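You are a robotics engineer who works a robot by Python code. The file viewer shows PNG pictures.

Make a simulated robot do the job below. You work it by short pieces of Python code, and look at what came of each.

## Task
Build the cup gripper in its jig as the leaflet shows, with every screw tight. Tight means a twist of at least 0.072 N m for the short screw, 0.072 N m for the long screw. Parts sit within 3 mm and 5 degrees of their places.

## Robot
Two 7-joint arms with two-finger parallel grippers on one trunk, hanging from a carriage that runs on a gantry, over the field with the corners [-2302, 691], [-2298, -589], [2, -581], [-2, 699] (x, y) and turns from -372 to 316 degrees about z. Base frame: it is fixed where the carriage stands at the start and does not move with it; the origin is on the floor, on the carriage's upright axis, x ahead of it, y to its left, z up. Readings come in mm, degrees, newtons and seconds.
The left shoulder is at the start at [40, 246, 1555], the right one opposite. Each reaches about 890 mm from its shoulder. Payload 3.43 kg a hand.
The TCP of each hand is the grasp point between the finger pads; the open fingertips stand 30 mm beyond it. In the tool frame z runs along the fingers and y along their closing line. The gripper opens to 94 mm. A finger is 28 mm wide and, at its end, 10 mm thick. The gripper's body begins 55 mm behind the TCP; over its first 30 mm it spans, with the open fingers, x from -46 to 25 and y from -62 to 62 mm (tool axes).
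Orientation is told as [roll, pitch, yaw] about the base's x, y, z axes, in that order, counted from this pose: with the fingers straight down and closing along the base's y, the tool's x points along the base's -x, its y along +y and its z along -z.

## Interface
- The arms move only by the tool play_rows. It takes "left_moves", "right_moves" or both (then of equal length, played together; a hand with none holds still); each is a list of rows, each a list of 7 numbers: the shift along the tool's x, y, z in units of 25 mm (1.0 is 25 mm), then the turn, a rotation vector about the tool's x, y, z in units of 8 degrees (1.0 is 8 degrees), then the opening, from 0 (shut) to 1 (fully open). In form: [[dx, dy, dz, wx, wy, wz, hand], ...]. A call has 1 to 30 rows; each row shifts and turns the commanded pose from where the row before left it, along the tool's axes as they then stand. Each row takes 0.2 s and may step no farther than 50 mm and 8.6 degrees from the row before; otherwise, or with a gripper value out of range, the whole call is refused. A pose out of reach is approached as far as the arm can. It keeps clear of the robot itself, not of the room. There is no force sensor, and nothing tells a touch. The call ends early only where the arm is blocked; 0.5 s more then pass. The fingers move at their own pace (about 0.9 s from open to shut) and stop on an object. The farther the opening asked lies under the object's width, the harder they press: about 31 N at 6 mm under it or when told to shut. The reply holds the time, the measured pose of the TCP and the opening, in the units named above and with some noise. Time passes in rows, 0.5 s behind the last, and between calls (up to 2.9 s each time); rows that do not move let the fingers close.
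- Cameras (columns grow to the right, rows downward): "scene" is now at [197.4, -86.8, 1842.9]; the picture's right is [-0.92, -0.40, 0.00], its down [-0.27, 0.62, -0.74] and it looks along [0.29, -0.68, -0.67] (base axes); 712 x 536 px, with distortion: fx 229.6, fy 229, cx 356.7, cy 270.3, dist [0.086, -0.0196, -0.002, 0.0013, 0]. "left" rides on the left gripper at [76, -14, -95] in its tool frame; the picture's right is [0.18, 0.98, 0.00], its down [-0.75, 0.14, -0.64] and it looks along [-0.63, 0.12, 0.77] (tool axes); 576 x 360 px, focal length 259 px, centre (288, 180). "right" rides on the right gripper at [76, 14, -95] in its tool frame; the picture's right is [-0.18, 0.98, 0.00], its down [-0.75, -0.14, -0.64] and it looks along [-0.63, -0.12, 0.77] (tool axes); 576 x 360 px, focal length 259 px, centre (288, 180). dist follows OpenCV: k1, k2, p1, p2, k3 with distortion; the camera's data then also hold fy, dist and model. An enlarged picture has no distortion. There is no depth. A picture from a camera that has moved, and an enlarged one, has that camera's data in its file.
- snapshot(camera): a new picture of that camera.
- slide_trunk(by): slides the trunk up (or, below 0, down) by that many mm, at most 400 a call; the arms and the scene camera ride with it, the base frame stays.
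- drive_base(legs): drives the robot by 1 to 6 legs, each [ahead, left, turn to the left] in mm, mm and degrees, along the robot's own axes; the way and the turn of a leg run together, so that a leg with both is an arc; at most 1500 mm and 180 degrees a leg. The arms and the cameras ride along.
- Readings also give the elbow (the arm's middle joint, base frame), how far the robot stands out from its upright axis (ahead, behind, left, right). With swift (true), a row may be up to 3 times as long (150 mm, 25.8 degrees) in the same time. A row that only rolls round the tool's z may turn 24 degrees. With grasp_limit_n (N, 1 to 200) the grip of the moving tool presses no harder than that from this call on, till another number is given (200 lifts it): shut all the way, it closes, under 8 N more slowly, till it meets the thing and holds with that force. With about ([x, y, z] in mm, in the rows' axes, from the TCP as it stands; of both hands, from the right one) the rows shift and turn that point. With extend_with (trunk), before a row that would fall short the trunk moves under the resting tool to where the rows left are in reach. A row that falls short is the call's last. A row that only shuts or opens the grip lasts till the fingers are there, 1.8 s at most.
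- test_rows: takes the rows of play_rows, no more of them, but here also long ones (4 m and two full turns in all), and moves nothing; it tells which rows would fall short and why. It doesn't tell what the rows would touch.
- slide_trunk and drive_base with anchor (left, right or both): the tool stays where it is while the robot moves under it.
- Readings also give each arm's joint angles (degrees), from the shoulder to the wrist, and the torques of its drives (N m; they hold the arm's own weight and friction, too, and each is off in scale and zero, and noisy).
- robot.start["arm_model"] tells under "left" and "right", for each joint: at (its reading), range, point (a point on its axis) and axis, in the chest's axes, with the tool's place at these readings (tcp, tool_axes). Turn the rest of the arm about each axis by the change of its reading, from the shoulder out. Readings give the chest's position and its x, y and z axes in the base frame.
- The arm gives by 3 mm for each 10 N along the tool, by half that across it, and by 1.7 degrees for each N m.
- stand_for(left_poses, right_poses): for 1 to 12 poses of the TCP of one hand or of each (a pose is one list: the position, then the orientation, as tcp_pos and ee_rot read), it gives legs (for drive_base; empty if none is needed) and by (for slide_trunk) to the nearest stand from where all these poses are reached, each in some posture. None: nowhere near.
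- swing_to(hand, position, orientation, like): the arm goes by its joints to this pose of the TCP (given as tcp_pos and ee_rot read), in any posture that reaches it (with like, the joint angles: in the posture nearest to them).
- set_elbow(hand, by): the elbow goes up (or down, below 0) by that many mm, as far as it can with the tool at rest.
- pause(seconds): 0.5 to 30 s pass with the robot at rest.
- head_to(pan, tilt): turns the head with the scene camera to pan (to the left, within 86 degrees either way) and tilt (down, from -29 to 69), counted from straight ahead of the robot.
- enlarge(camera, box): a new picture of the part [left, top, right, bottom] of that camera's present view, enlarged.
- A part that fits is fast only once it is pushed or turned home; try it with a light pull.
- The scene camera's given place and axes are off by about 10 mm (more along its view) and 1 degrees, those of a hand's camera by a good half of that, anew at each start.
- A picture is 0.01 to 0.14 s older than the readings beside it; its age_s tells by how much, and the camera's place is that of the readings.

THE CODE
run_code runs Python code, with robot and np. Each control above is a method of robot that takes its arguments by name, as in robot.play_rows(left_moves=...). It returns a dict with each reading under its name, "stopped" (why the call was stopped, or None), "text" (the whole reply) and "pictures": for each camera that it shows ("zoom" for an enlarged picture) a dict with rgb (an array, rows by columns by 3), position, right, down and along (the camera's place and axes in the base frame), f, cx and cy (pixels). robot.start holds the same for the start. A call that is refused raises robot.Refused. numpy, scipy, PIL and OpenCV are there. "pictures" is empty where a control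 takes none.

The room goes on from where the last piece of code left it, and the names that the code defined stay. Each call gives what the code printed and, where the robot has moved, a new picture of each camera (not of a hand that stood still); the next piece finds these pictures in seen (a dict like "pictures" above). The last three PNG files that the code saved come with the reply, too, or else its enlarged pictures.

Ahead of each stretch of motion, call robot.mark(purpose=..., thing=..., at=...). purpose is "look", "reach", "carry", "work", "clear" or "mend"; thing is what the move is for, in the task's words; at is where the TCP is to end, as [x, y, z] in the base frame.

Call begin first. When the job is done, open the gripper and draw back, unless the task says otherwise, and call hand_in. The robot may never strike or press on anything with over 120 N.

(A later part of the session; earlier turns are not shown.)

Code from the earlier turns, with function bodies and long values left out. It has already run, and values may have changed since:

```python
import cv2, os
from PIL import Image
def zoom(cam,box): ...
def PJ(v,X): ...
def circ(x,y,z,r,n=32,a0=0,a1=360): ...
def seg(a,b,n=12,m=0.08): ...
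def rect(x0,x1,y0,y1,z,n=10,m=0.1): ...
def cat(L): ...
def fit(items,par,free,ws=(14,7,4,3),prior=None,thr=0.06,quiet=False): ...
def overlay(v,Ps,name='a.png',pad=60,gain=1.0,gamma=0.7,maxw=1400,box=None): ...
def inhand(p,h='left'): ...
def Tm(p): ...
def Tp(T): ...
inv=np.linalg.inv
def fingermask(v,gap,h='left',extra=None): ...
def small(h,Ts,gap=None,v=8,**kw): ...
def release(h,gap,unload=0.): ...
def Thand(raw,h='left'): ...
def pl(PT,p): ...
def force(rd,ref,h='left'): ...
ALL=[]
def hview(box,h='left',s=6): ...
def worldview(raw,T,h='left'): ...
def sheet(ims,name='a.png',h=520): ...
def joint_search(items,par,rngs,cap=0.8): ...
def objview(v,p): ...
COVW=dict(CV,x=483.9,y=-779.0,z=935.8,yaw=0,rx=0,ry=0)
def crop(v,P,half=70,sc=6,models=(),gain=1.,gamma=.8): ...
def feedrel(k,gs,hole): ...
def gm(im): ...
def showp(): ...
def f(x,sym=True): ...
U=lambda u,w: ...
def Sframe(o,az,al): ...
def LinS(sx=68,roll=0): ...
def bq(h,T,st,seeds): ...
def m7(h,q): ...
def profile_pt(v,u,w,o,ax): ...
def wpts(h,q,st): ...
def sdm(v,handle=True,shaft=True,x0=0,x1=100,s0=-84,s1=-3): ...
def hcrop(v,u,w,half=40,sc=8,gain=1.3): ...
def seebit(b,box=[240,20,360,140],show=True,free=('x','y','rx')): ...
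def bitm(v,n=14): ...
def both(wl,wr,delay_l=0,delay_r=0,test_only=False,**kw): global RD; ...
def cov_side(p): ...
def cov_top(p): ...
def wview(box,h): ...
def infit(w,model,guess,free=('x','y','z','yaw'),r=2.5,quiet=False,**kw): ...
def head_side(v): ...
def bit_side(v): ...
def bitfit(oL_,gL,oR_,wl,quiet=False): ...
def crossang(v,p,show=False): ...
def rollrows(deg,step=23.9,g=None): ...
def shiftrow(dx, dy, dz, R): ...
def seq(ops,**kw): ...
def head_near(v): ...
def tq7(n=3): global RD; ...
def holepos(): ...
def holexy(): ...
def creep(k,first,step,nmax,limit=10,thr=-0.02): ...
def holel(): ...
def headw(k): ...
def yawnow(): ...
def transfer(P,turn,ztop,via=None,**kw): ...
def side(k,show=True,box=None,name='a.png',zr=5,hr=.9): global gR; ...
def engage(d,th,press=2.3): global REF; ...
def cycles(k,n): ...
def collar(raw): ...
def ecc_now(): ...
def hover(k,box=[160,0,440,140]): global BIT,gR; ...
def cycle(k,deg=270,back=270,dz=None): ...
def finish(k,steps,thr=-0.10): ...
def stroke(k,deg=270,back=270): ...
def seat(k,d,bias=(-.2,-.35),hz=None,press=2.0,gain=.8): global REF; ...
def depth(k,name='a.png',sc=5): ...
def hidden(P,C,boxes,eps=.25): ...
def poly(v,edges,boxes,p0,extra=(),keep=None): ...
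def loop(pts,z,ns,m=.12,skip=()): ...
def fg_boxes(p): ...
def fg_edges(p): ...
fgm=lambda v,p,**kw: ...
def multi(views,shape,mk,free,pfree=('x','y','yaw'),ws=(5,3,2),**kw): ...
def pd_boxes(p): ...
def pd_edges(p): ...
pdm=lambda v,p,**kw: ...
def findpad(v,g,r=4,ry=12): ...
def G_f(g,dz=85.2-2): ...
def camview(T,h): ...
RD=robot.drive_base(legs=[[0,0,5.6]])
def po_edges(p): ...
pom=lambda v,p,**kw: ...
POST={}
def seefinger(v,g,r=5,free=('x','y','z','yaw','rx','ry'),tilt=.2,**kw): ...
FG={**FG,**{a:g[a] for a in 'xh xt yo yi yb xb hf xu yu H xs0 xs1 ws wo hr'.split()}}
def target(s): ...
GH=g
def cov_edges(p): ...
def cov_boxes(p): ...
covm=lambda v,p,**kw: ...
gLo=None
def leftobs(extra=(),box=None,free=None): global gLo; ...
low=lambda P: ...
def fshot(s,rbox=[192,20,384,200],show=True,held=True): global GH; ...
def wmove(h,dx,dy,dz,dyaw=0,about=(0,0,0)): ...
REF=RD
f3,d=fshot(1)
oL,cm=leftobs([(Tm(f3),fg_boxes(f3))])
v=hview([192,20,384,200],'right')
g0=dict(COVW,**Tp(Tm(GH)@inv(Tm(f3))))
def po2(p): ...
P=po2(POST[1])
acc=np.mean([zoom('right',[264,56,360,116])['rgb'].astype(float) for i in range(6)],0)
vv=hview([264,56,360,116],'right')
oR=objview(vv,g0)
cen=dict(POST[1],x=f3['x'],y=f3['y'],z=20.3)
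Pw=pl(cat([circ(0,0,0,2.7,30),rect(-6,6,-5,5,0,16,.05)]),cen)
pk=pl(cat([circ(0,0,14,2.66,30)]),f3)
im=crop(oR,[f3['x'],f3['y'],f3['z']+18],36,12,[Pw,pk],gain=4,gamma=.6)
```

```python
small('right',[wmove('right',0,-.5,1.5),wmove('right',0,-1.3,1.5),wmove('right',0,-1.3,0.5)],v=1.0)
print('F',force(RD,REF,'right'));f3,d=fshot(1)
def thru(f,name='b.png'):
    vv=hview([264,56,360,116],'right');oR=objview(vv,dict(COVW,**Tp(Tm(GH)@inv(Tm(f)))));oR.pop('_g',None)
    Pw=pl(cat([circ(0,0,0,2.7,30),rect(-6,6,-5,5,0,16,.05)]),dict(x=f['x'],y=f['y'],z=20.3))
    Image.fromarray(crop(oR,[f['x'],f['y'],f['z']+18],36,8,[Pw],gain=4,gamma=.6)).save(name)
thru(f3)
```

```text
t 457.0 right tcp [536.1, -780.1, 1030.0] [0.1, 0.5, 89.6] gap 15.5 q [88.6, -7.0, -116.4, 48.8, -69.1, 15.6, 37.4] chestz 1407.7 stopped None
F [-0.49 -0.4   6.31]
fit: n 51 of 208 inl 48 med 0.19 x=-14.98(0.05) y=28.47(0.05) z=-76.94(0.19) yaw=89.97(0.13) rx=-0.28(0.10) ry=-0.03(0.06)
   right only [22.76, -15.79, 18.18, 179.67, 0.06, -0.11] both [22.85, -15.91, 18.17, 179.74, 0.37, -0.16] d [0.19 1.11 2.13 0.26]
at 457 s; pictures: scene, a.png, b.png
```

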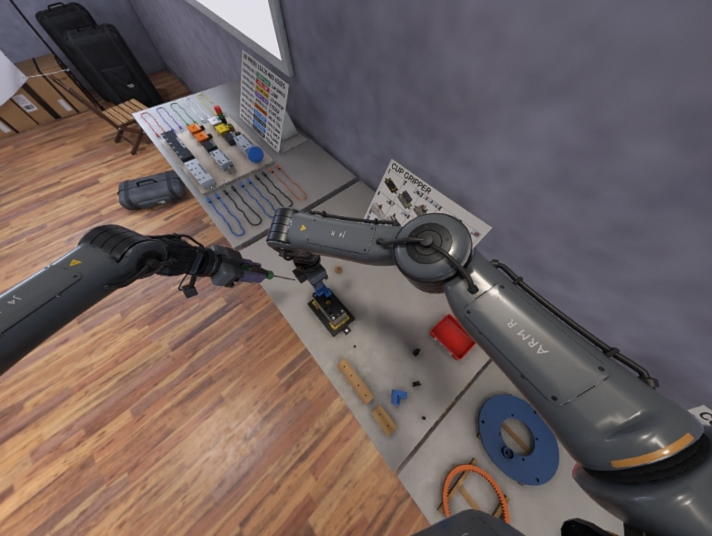

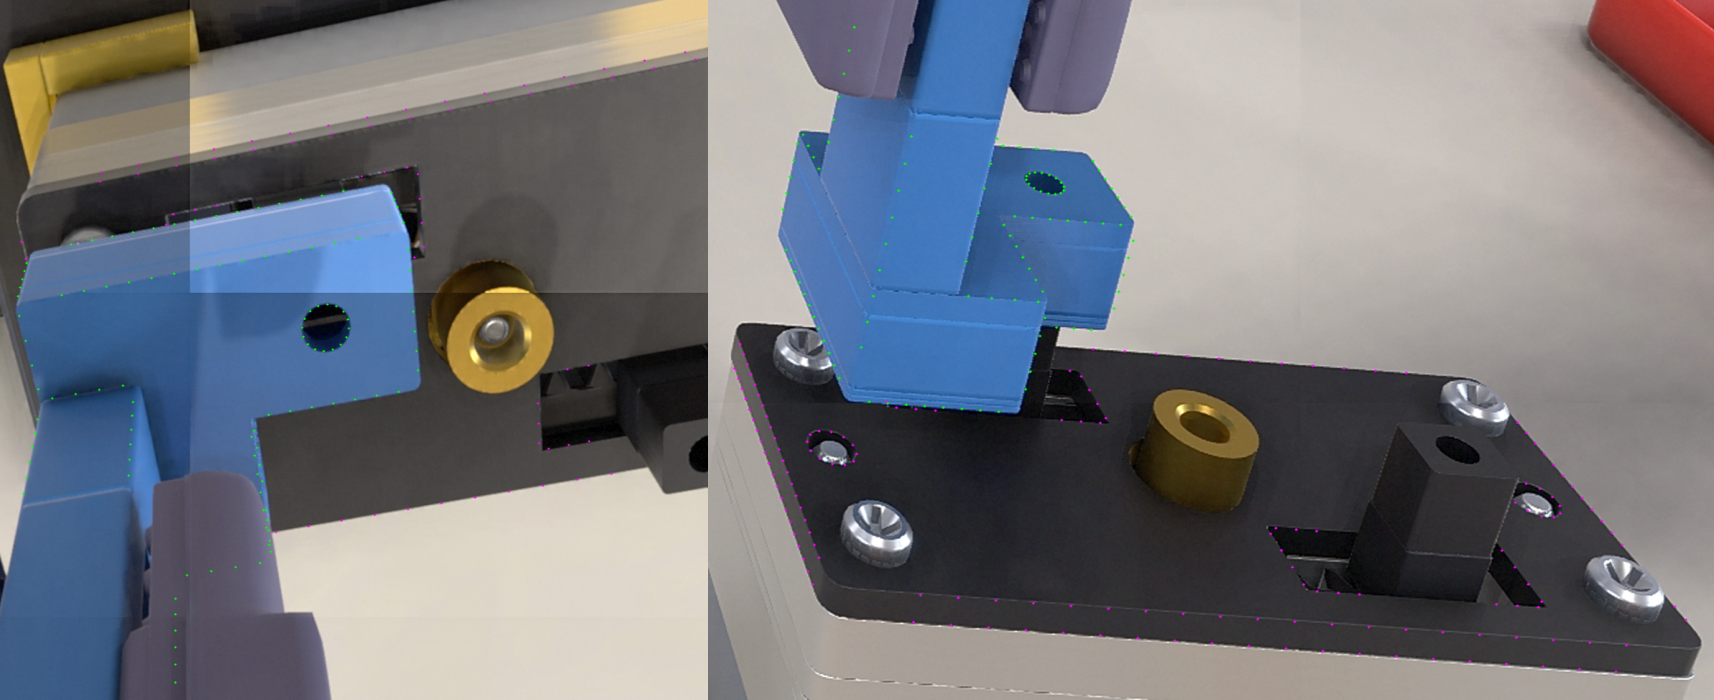

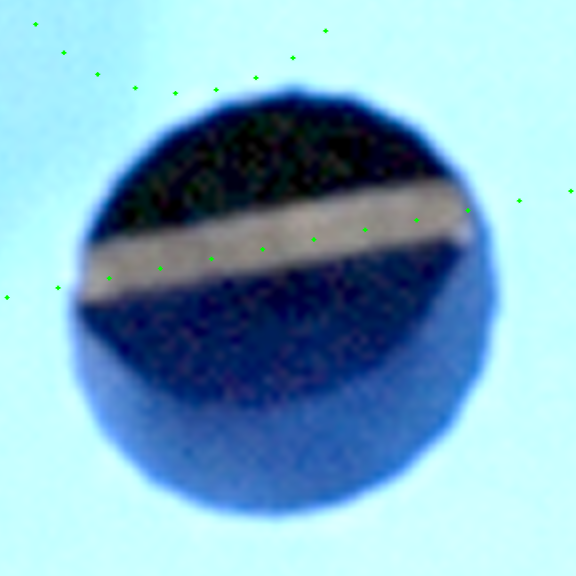

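```python
idx=[(i,r['h'],r['rd']['time_s'],r['rgb'].shape) for i,r in enumerate(ALL) if r['rd']['time_s']>452];print(idx)
def covview(raw,f,h):
    if h=='right':
        v=inhand(raw,h);v['mask']=fingermask(v,15.5);c=dict(COVW,**Tp(Tm(GH)@inv(Tm(f))))
        mc=covm(v,c,extra=[(Tm(GH),fg_boxes(GH))]);c=joint_search([(v,mc)],c,dict(x=(1,.25),y=(1,.25)));c=fit([(v,mc)],c,['x','y','z','yaw'],ws=(3,2),quiet=True);o=objview(v,c)
    else:
        w=worldview(raw,Thand(raw,h),h);mc=covm(w,gLo,extra=[(Tm(gLo)@Tm(f),fg_boxes(f))]);g=joint_search([(w,mc)],gLo,dict(x=(2.5,.5),y=(2.5,.5),z=(2,.5)));g=fit([(w,mc)],g,['x','y','z','yaw','rx','ry'],ws=(4,3,2),prior=dict(rx=.2,ry=.2,yaw=.2),quiet=True);o=objview(w,g)
    o.pop('_g',None);return o
def plane(o,c,ex,ey,sx,sy,ppm=20,gain=3):
    xs=np.arange(-sx,sx,1/ppm);ys=-np.arange(-sy,sy,1/ppm);gx,gy=np.meshgrid(xs,ys);X=np.array(c)+gx.ravel()[:,None]*np.array(ex)+gy.ravel()[:,None]*np.array(ey)
    uv=(PJ(o,X)-.5).astype(np.float32);im=cv2.remap(o['rgb'],uv[:,0].reshape(gx.shape),uv[:,1].reshape(gx.shape),cv2.INTER_CUBIC);im=np.clip(255*(im/255.*gain)**.7,0,255).astype(np.uint8)
    for a in range(-int(sx)+1,int(sx)): cv2.line(im,(int((a+sx)*ppm),0),(int((a+sx)*ppm),8 if a%5 else 18),(0,255,0),1)
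    return im
fh=dict(FG,x=25.39,y=-13.67,z=45.13,yaw=-179.6,rx=0,ry=0)
r0=[r for r in ALL if r['h']=='right' and 452<r['rd']['time_s']<453.5][0];l0=[r for r in ALL if r['h']=='left' and 452<r['rd']['time_s']<453.5][0]
r1=[r for r in ALL if r['h']=='right' and r['rgb'].shape[0]>900][-1];l1=[r for r in ALL if r['h']=='left'][-1]
oR0,oR1,oL0,oL1=covview(r0,fh,'right'),covview(r1,f3,'right'),covview(l0,fh,'left'),covview(l1,f3,'left')
A=np.vstack([plane(o,[23,-20.5,2],[-1,0,0],[0,0,-1],12,7,ppm=30) for o in (oR0,oR1)])
B=np.vstack([plane(o,[17,-10,5],[-1,0,0],[0,0,1],8,7,ppm=30,gain=4) for o in (oL0,oL1)])
sheet([A,B],'a.png',h=840)
```

```text
[(227, 'right', 453.0, (1080, 1152, 3)), (228, 'left', 453.0, (1080, 1152, 3)), (229, 'right', 454.2, (1080, 1152, 3)), (230, 'left', 454.2, (1080, 1152, 3)), (231, 'right', 455.1, (1080, 1152, 3)), (232, 'left', 455.1, (1080, 1152, 3)), (233, 'right', 456.0, (1080, 1152, 3)), (234, 'left', 456.0, (1080, 1152, 3)), (235, 'left', 456.0, (1080, 1152, 3)), (236, 'right', 456.0, (1080, 1152, 3)), (237, 'right', 456.0, (360, 576, 3)), (238, 'right', 457.0, (1080, 1152, 3)), (239, 'left', 457.0, (1080, 1152, 3)), (240, 'right', 457.0, (360, 576, 3))]
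at 457 s; pictures: a.png
```

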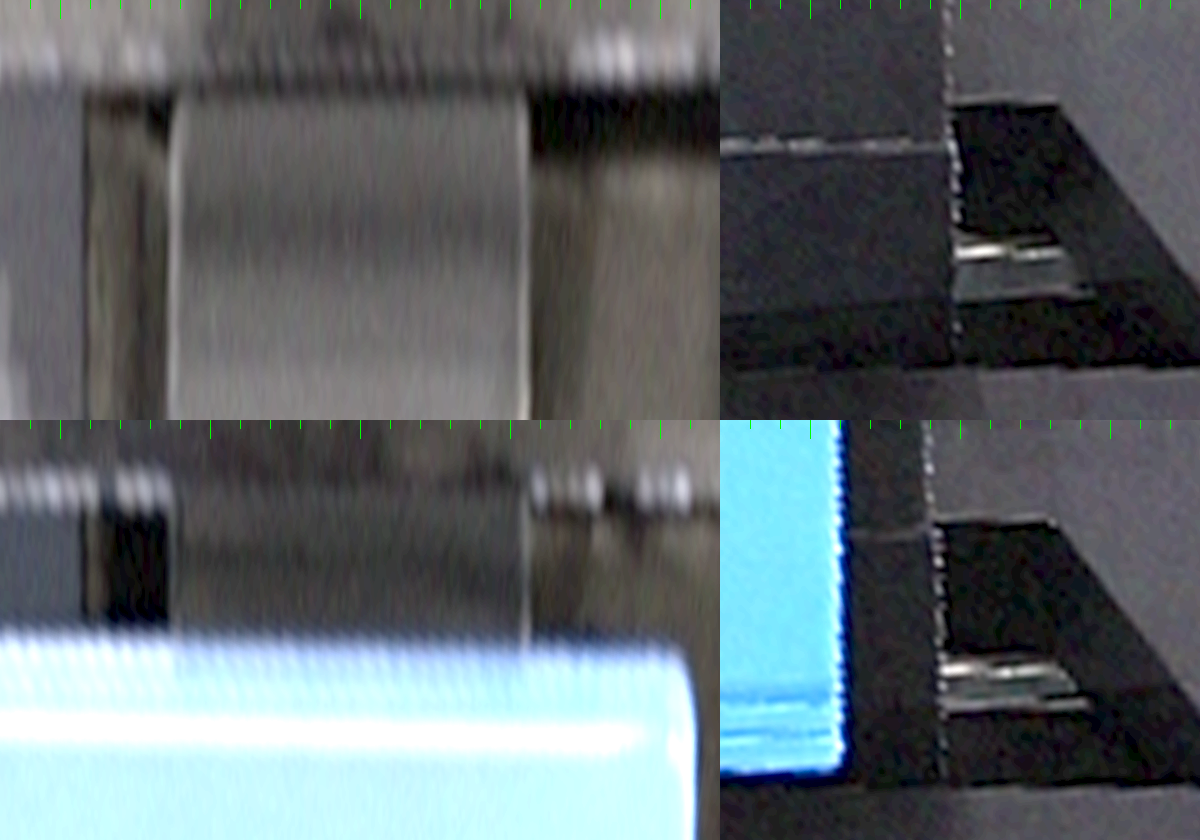

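```python
small('right',[wmove('right',0.7,0,0.8),wmove('right',1.6,0,0.8),wmove('right',1.6,0,-0.5)],v=1.0)
print('F',force(RD,REF,'right'));f3,d=fshot(1);thru(f3)
```

```text
t 458.4 right tcp [536.5, -779.4, 1029.8] [0.3, 0.5, 89.7] gap 15.5 q [88.5, -7.7, -116.8, 47.7, -69.3, 16.1, 37.0] chestz 1407.7 stopped None
F [-1.67 -0.46  8.46]
fit: n 61 of 208 inl 60 med 0.20 x=-15.16(0.07) y=29.08(0.05) z=-76.56(0.29) yaw=89.92(0.12) rx=-0.21(0.12) ry=-0.43(0.08)
   right only [23.53, -15.3, 18.34, 179.6, 0.21, -0.78] both [23.33, -15.38, 18.25, 179.75, 0.55, -1.21] d [-0.29  0.58  2.05  0.25]
at 458 s; pictures: scene, a.png, b.png
```

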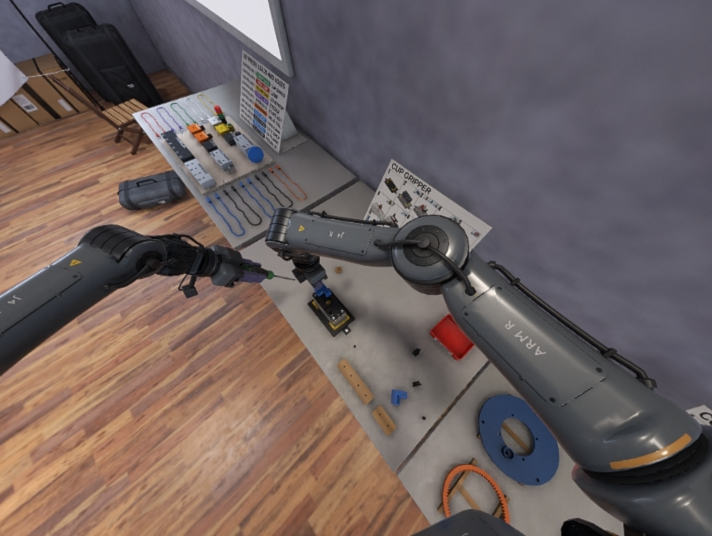

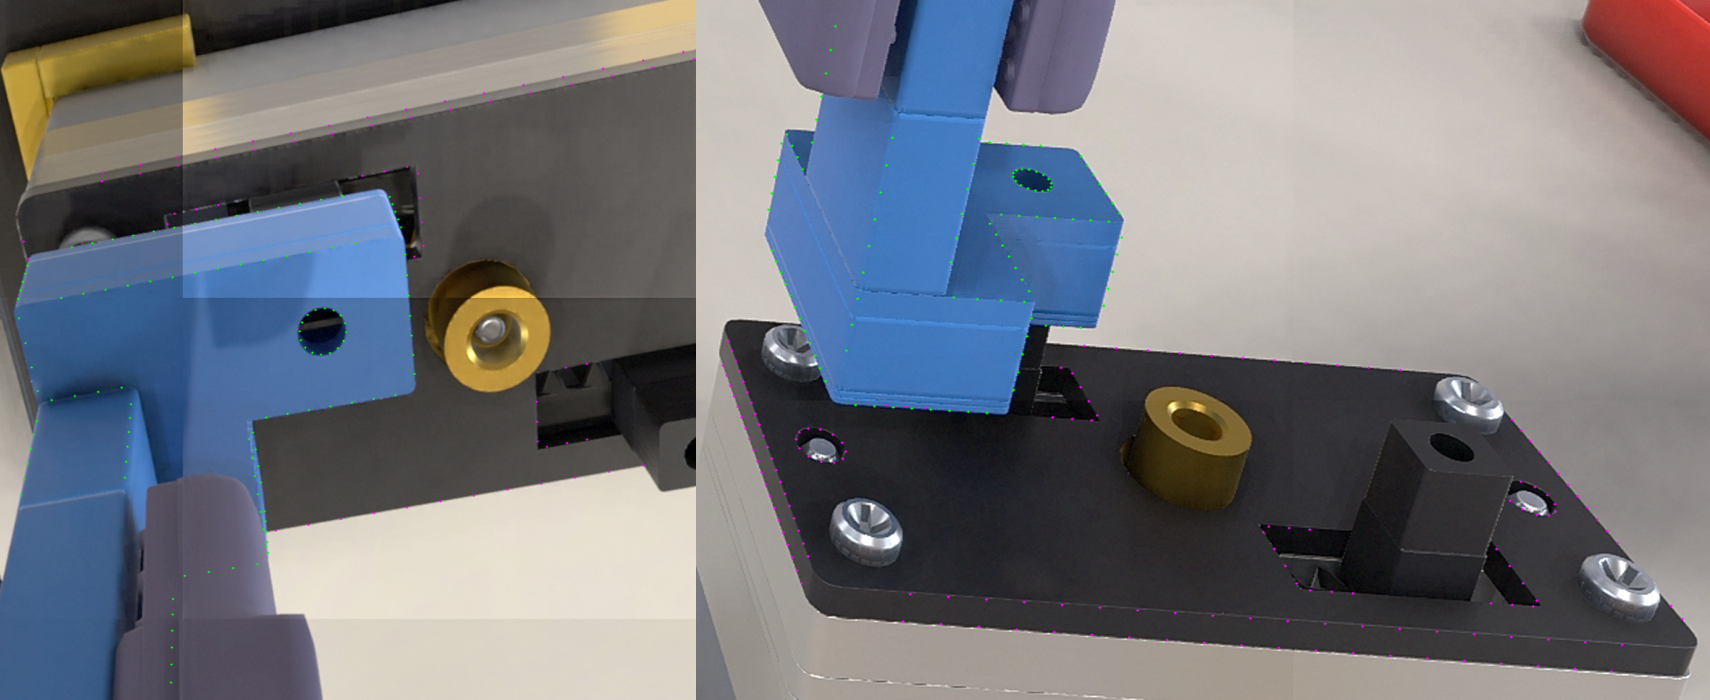

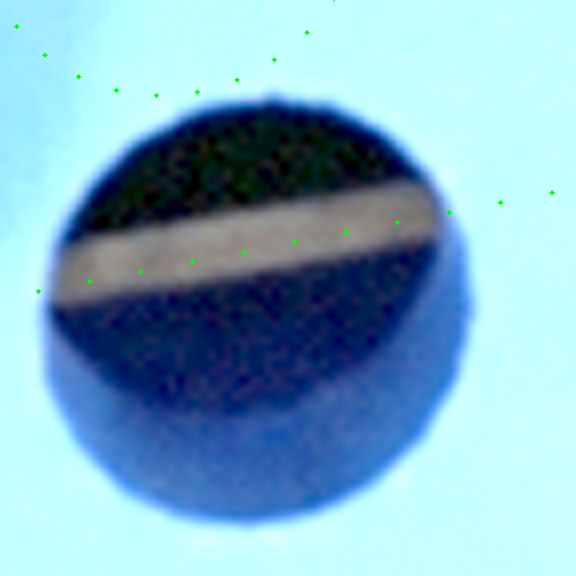

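```python
def relx(raw,f,gh):
    v=inhand(raw,'right');v['mask']=fingermask(v,15.5)
    m=fgm(v,gh,keep=lambda P:P[:,2]<30);g=fit([(v,m)],gh,['x','y','yaw'],ws=(4,3,2),quiet=True)
    c=dict(COVW,**Tp(Tm(g)@inv(Tm(f))));o=objview(v,c);o.pop('_g',None)
    out=[]
    for yf in (-20.2,-21):
        xs=np.arange(13,33,.05);pr=0
        for z in np.arange(-.5,2.6,.5):
            X=np.c_[xs,0*xs+yf,0*xs+z];uv=(PJ(o,X)-.5).astype(np.float32);pr=pr+cv2.remap(o['rgb'].astype(np.float32).mean(2),uv[None,:,0],uv[None,:,1],cv2.INTER_CUBIC)[0]
        out.append(pr/7)
    return xs-f['x'],out,o
F_={229:dict(x=22.97,y=-14.33,z=22.11,yaw=179.96),231:dict(x=22.83,y=-16.51,z=18.1,yaw=179.88),233:dict(x=22.84,y=-15.69,z=18.05,yaw=179.75),238:dict(x=22.85,y=-15.91,z=18.17,yaw=179.74),241:dict(x=23.33,y=-15.38,z=18.25,yaw=179.75,ry=-.9,rx=.3)}
ims=[];ims2=[]
for i,f in F_.items():
    f=dict(FG,**{**dict(rx=0,ry=0),**f});gh=GH if i==241 else dict(FG,x=-14.95,y=28.25,z=-77.15,yaw=90.06,rx=-.26,ry=.05)
    xs,out,o=relx(ALL[i],f,gh)
    ims.append(plane(o,[f['x'],-20.7,1],[-1,0,0],[0,0,-1],8,2.5,ppm=50,gain=3.5))
    ims2.append(crop(o,[f['x'],f['y'],f['z']+18],32,4,[pl(rect(-6,6,-5,5,0,16,.05),dict(x=f['x'],y=f['y'],z=20.3))],gain=4,gamma=.6)[:250])
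for im in ims:
    for a in (100,700): cv2.line(im,(a,0),(a,60),(255,0,255),1)
Image.fromarray(np.hstack([np.vstack(ims),np.vstack(ims2)])).save('a.png')
```

```text
at 458 s; pictures: a.png
```

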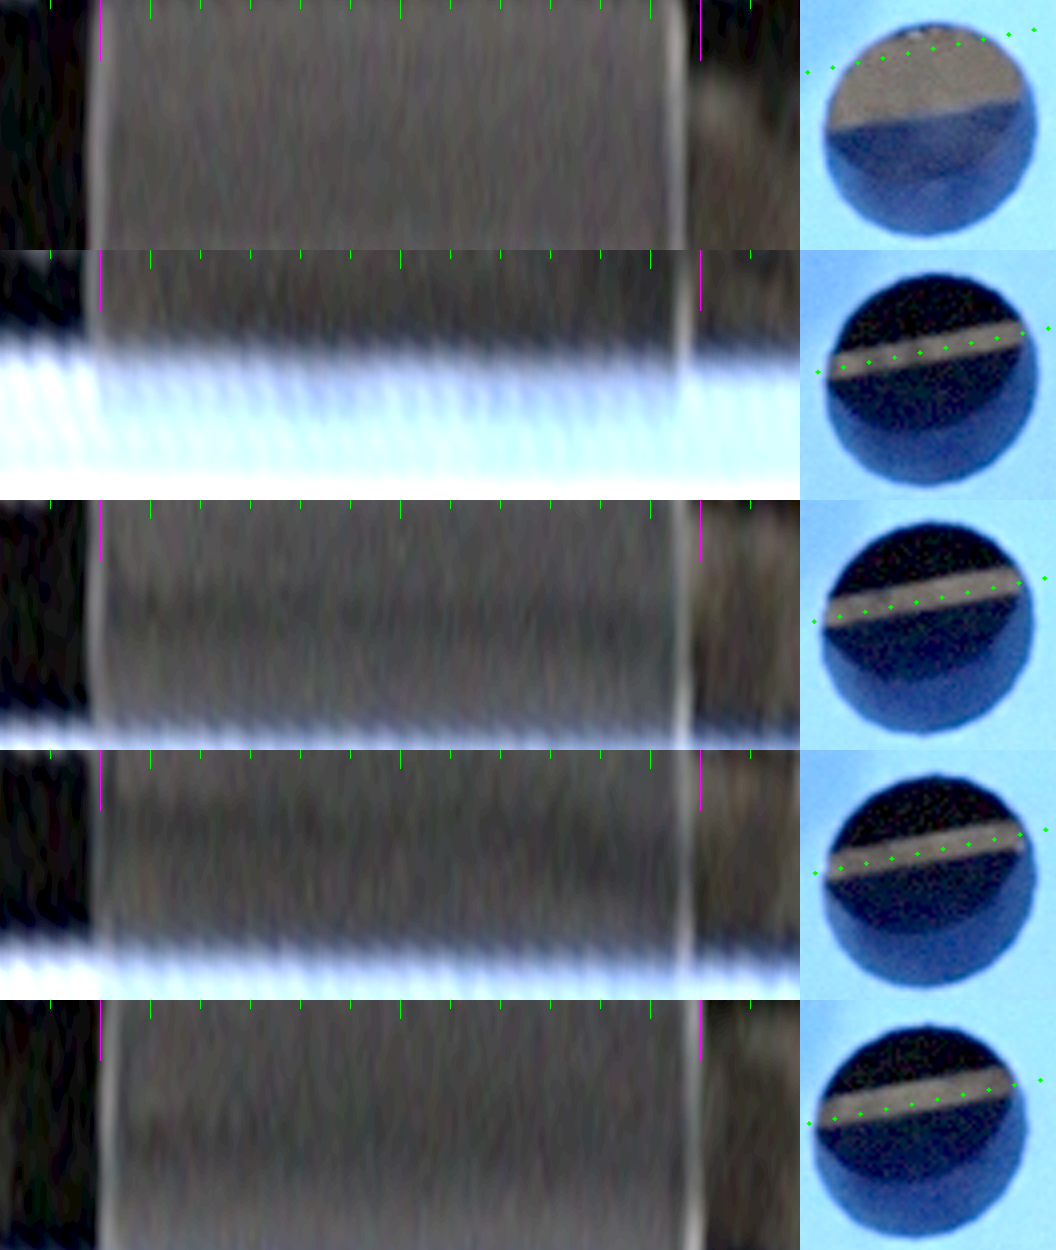

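```python
small('right',[wmove('right',-.3,-.8,1.3),wmove('right',-.5,-2.8,1.3)],v=.9)
print('F',force(RD,REF,'right'));f3,d=fshot(1);thru(f3)
```

```text
t 459.5 right tcp [534.9, -781.0, 1029.8] [0.0, 0.4, 89.8] gap 15.5 q [88.6, -6.8, -116.3, 48.9, -68.9, 15.5, 37.2] chestz 1407.7 stopped None
F [-0.04  0.72  5.9 ]
fit: n 53 of 208 inl 53 med 0.13 x=-15.14(0.05) y=29.09(0.05) z=-76.59(0.18) yaw=89.95(0.11) rx=-0.23(0.08) ry=-0.46(0.06)
   right only [22.99, -17.07, 17.96, 179.7, -0.15, -0.55] both [23.07, -17.3, 18.04, 179.79, 0.4, -0.65] d [-0.03  2.5   2.26  0.21]
at 459 s; pictures: scene, a.png, b.png
```

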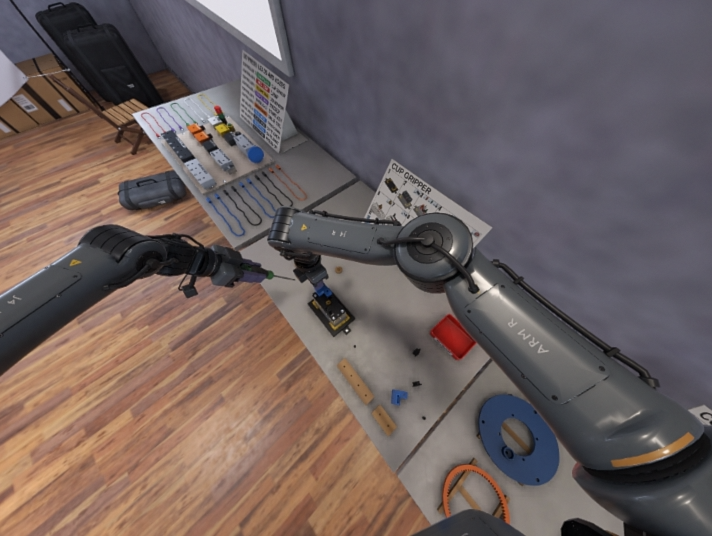

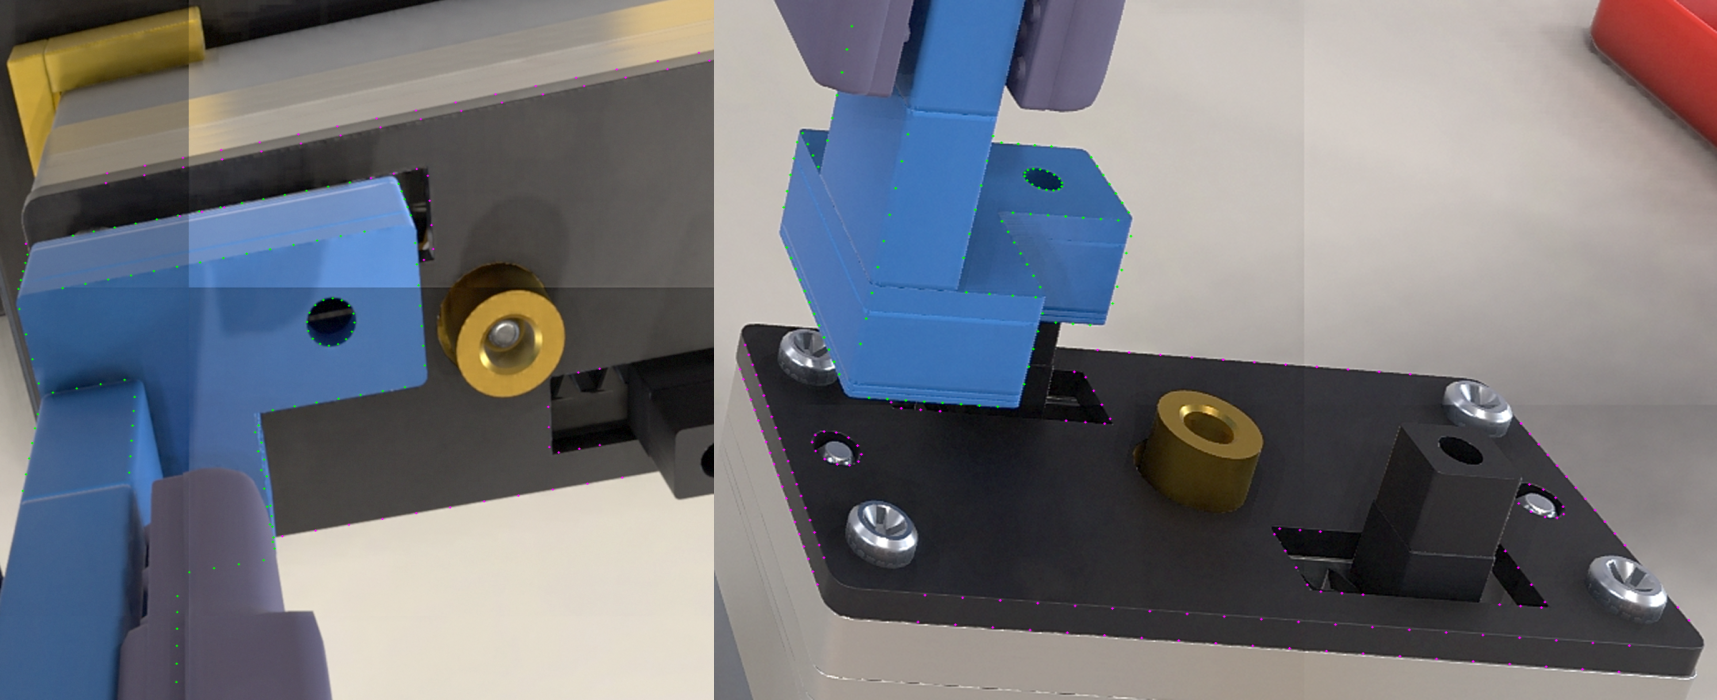

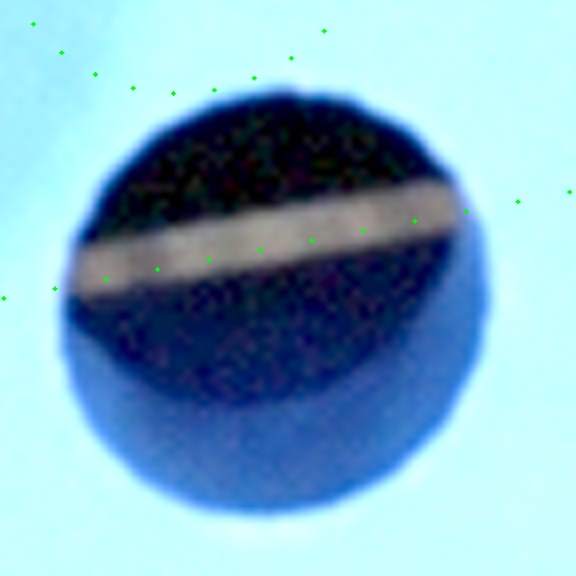

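```python
print([(i,r['h'],r['rd']['time_s']) for i,r in enumerate(ALL) if r['rd']['time_s']>458])
Ls=[(228,fh),(232,F_[231]),(239,F_[238]),(242,F_[241]),(len(ALL)-2,f3)]
ims=[]
for i,f in Ls:
    f=dict(FG,**{**dict(rx=0,ry=0),**f});o=covview(ALL[i],f,'left')
    im=plane(o,[17,-10,9],[-1,0,0],[0,0,1],6,12,ppm=30,gain=4);cv2.line(im,(180,0),(180,720),(255,0,255),1);ims.append(im)
Image.fromarray(np.hstack(ims)).save('a.png')
```

```text
[(241, 'right', 458.4), (242, 'left', 458.4), (243, 'right', 458.4), (244, 'right', 459.5), (245, 'left', 459.5), (246, 'right', 459.5)]
at 459 s; pictures: a.png
```

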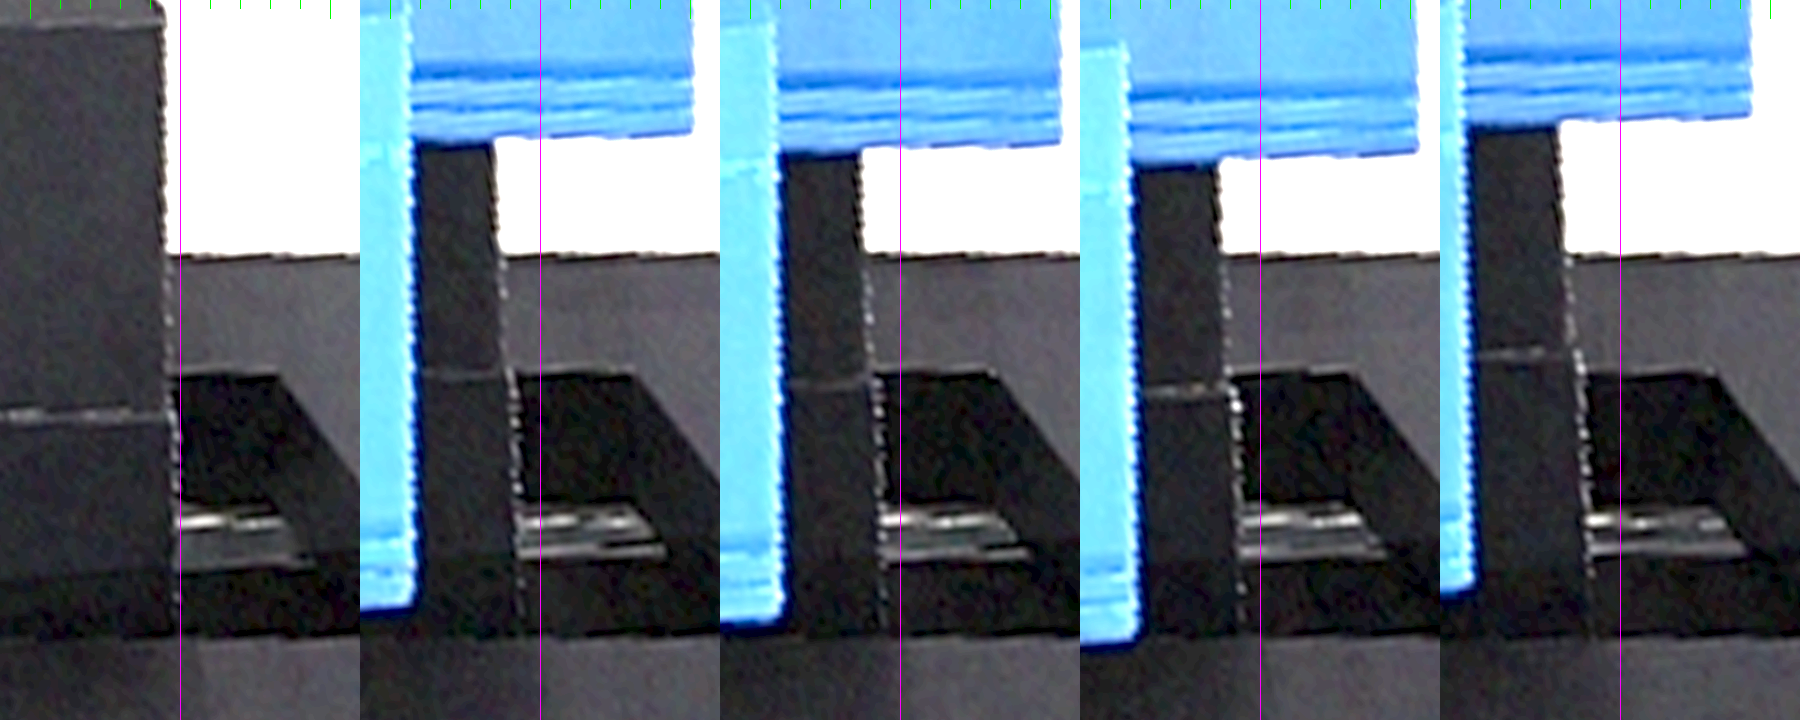

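```python
small('right',[wmove('right',0,-1.8,0)],v=.7)
print('F',force(RD,REF,'right'));f3,d=fshot(1);thru(f3)
```

```text
t 460.3 right tcp [534.6, -783.6, 1027.2] [-0.2, -0.3, 89.8] gap 15.5 q [88.3, -6.1, -116.1, 49.4, -68.3, 15.3, 37.1] chestz 1407.6 stopped None
F [1.51 2.77 1.16]
fit: n 57 of 208 inl 55 med 0.40 x=-15.16(0.08) y=28.95(0.06) z=-76.63(0.29) yaw=89.92(0.14) rx=-0.17(0.13) ry=-0.35(0.08)
   right only [22.88, -17.68, 15.08, 179.62, -0.61, -0.13] both [22.77, -17.78, 15.0, 179.86, -0.22, -0.54] d [0.27 2.98 5.3  0.14]
at 460 s; pictures: scene, a.png, b.png
```

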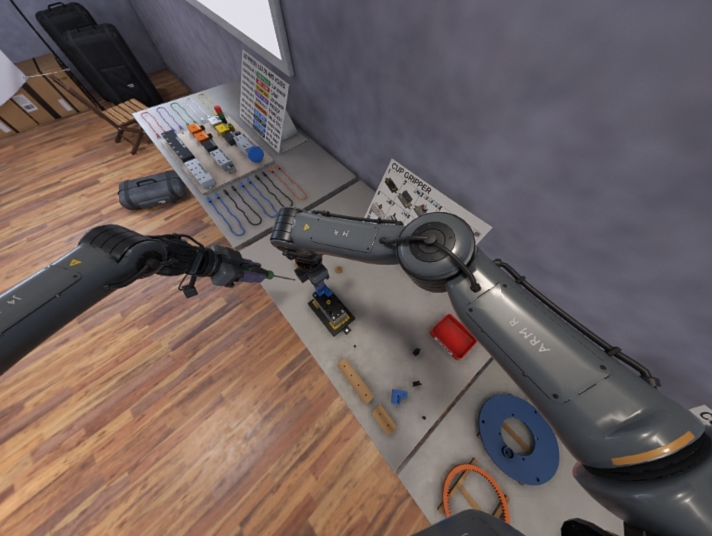

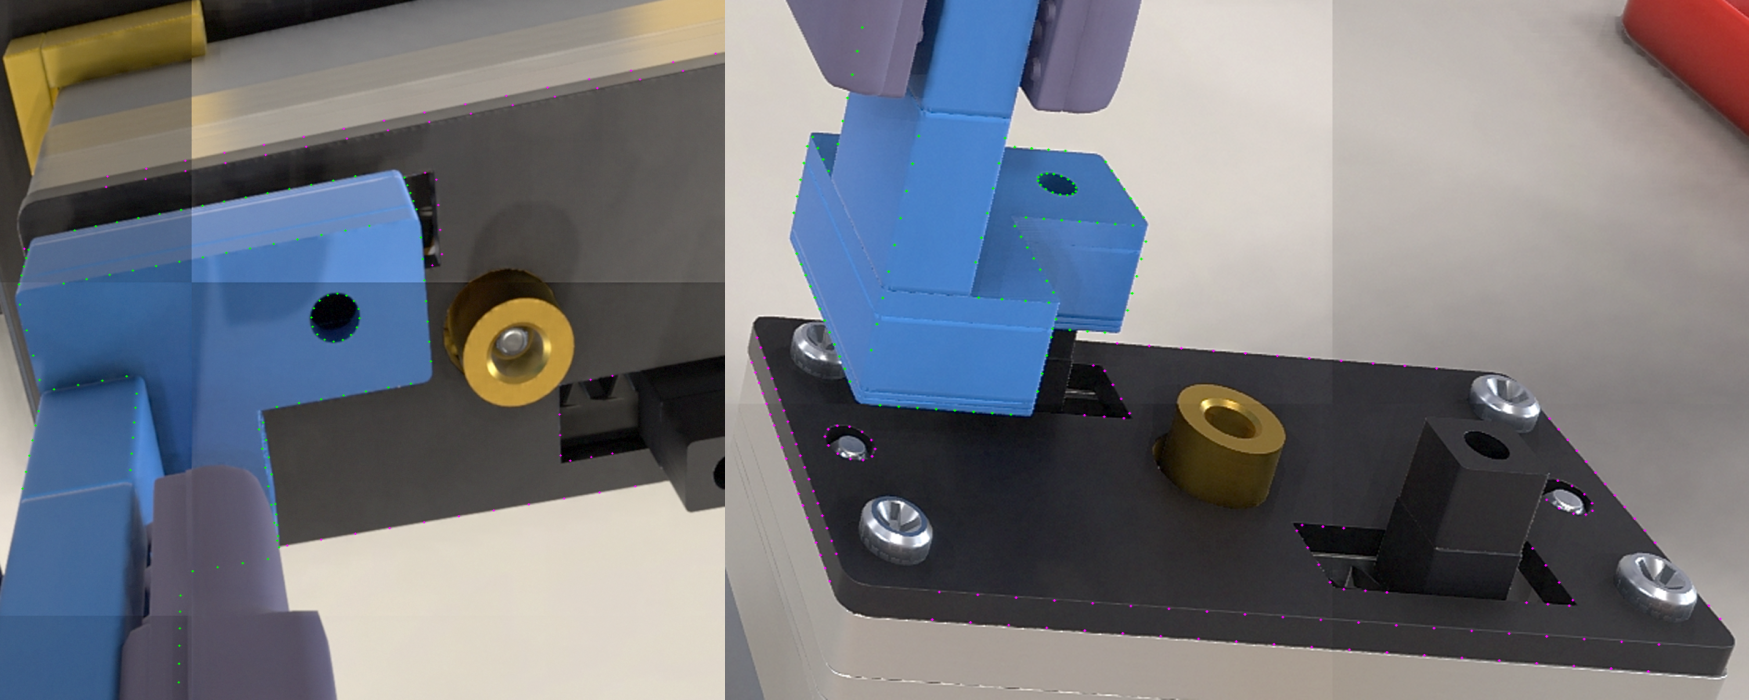

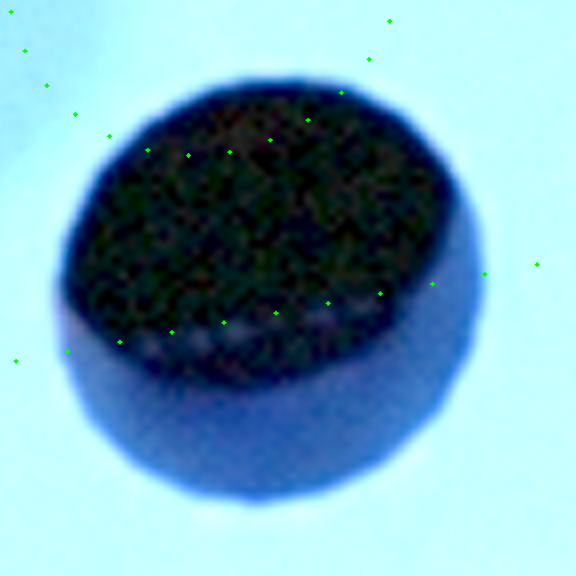

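```python
small('right',[wmove('right',.9,3.3,-1.),wmove('right',.9,3.4,-10.)],v=3)
print('F',force(RD,REF,'right'));f3,d=fshot(1)
```

```text
t 462.0 right tcp [536.3, -780.0, 1018.0] [0.0, 0.1, 89.8] gap 15.5 q [87.2, -7.7, -117.0, 46.8, -68.1, 15.7, 36.5] chestz 1407.7 stopped None
F [-0.18  0.84  2.97]
fit: n 54 of 208 inl 53 med 0.26 x=-15.19(0.06) y=28.93(0.04) z=-76.38(0.20) yaw=89.82(0.15) rx=-0.20(0.12) ry=-0.36(0.06)
   right only [23.5, -15.78, 6.9, 179.54, -0.18, -0.48] both [23.54, -15.8, 6.35, 179.9, 0.27, -0.71] d [-0.5   1.   13.95  0.1 ]
at 462 s; pictures: scene, right, a.png
```

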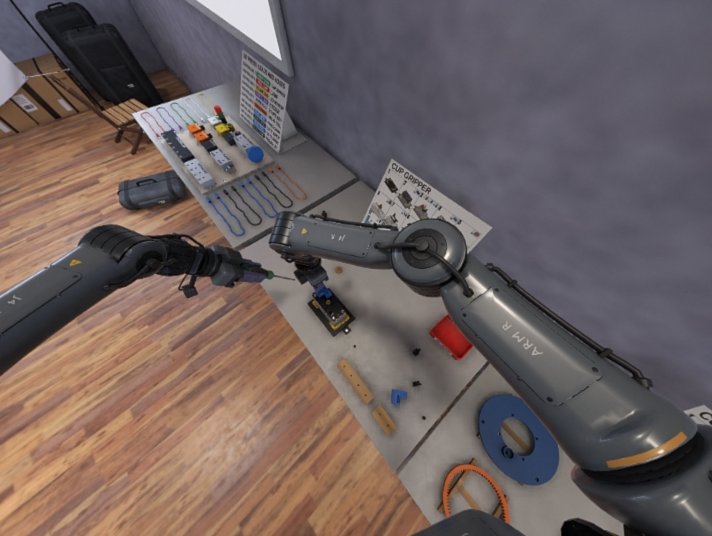

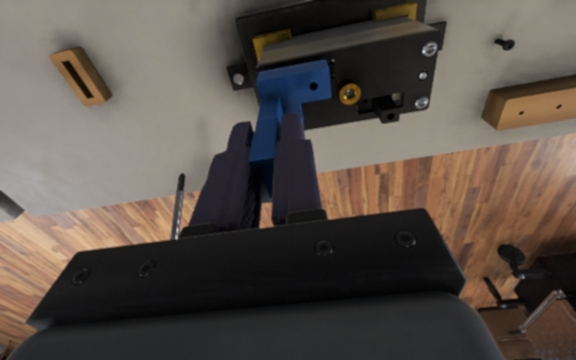

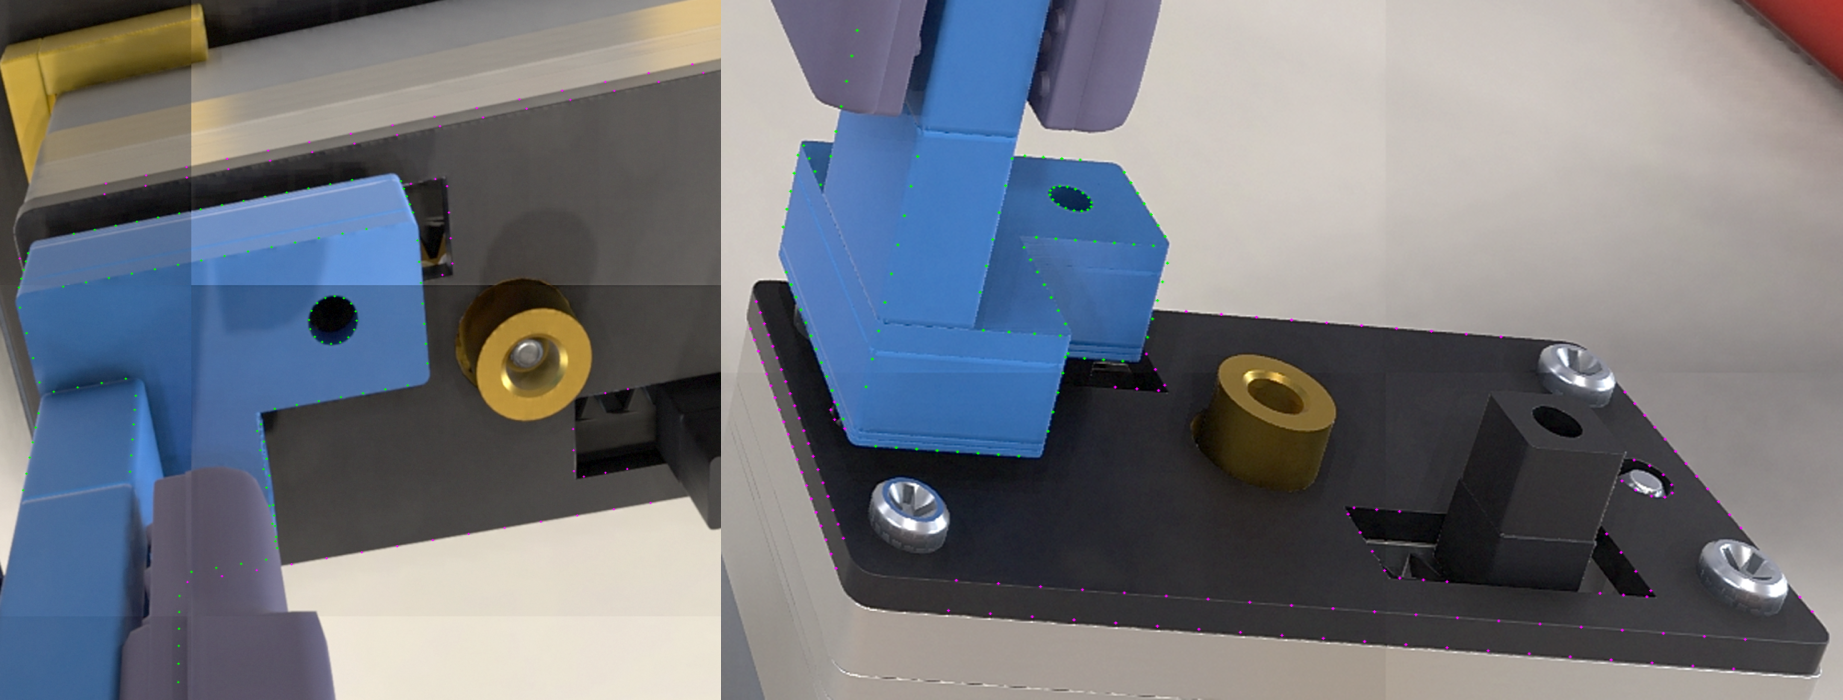

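```python
robot.mark(purpose='work',thing='first blue finger, home on its post',at=[536,-779.5,1016])
small('right',[wmove('right',0,0.4,-2.5)],v=3)
print('F',force(RD,REF,'right'));f3,d=fshot(1)
```

```text
t 462.5 right tcp [535.6, -779.2, 1017.8] [0.2, 0.2, 89.7] gap 15.5 q [87.1, -8.1, -117.2, 46.3, -68.3, 16.0, 36.4] chestz 1407.8 stopped None
F [-1.03  0.7   9.01]
fit: n 55 of 208 inl 52 med 0.25 x=-15.15(0.07) y=28.91(0.05) z=-76.36(0.24) yaw=89.91(0.12) rx=-0.33(0.10) ry=-0.37(0.06)
   right only [21.69, -15.09, 6.28, 179.61, -0.14, -0.67] both [21.63, -15.28, 6.4, 179.7, 0.26, -0.85] d [ 1.41  0.48 13.9   0.3 ]
at 463 s; pictures: scene, a.png
```

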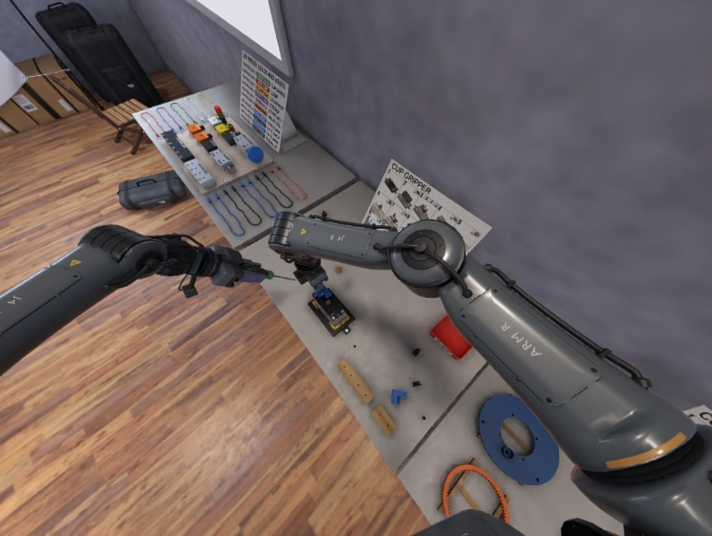

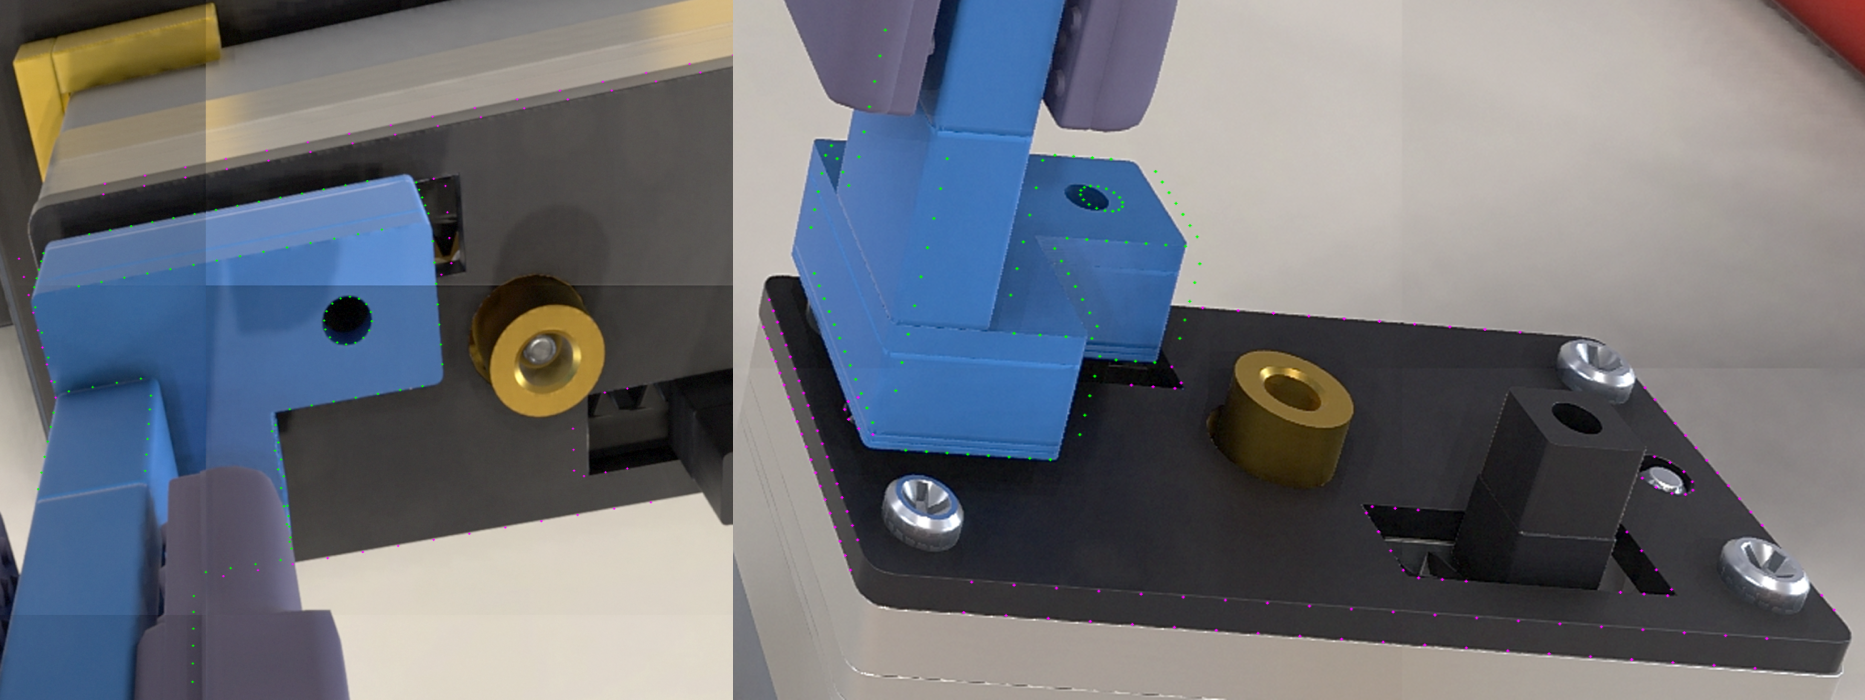

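```python
robot.mark(purpose='clear',thing='first blue finger',at=[536,-779.5,1075])
release('right',36,unload=3.2)
def lfit(f,others=(),keep=low,r=2.5,show=True):
    oL,cm=leftobs([(Tm(x),fg_boxes(x)) for x in [f]+list(others)]);m=fgm(oL,f,keep=keep,extra=[(Tm(x),fg_boxes(x)) for x in others])
    p=joint_search([(oL,m)],f,dict(x=(r,.5),y=(r,.5),rx=(4,1),ry=(2,1)));p=fit([(oL,m)],p,['x','y','z','yaw','rx','ry'],ws=(5,3,2),prior=dict(z=.3))
    if show: Image.fromarray(overlay(oL,[m(p),cm],None,gain=1.5,pad=40,maxw=1100)[::-1,::-1]).save('a.png')
    return p,oL,m
f1,oL,m=lfit(dict(f3,x=23.6,ry=0,rx=0))
```

```text
t 463.4 right tcp [535.3, -779.7, 1018.2] [0.0, 0.0, 89.7] gap 36.5 q [87.2, -7.6, -116.9, 47.0, -68.2, 15.6, 36.5] chestz 1407.6 stopped None
fit: n 73 of 108 inl 69 med 0.23 x=22.89(0.13) y=-15.85(0.20) z=6.41(0.10) yaw=180.21(0.18) rx=0.86(0.26) ry=-2.57(0.20)
at 463 s; pictures: scene, right, a.png
```

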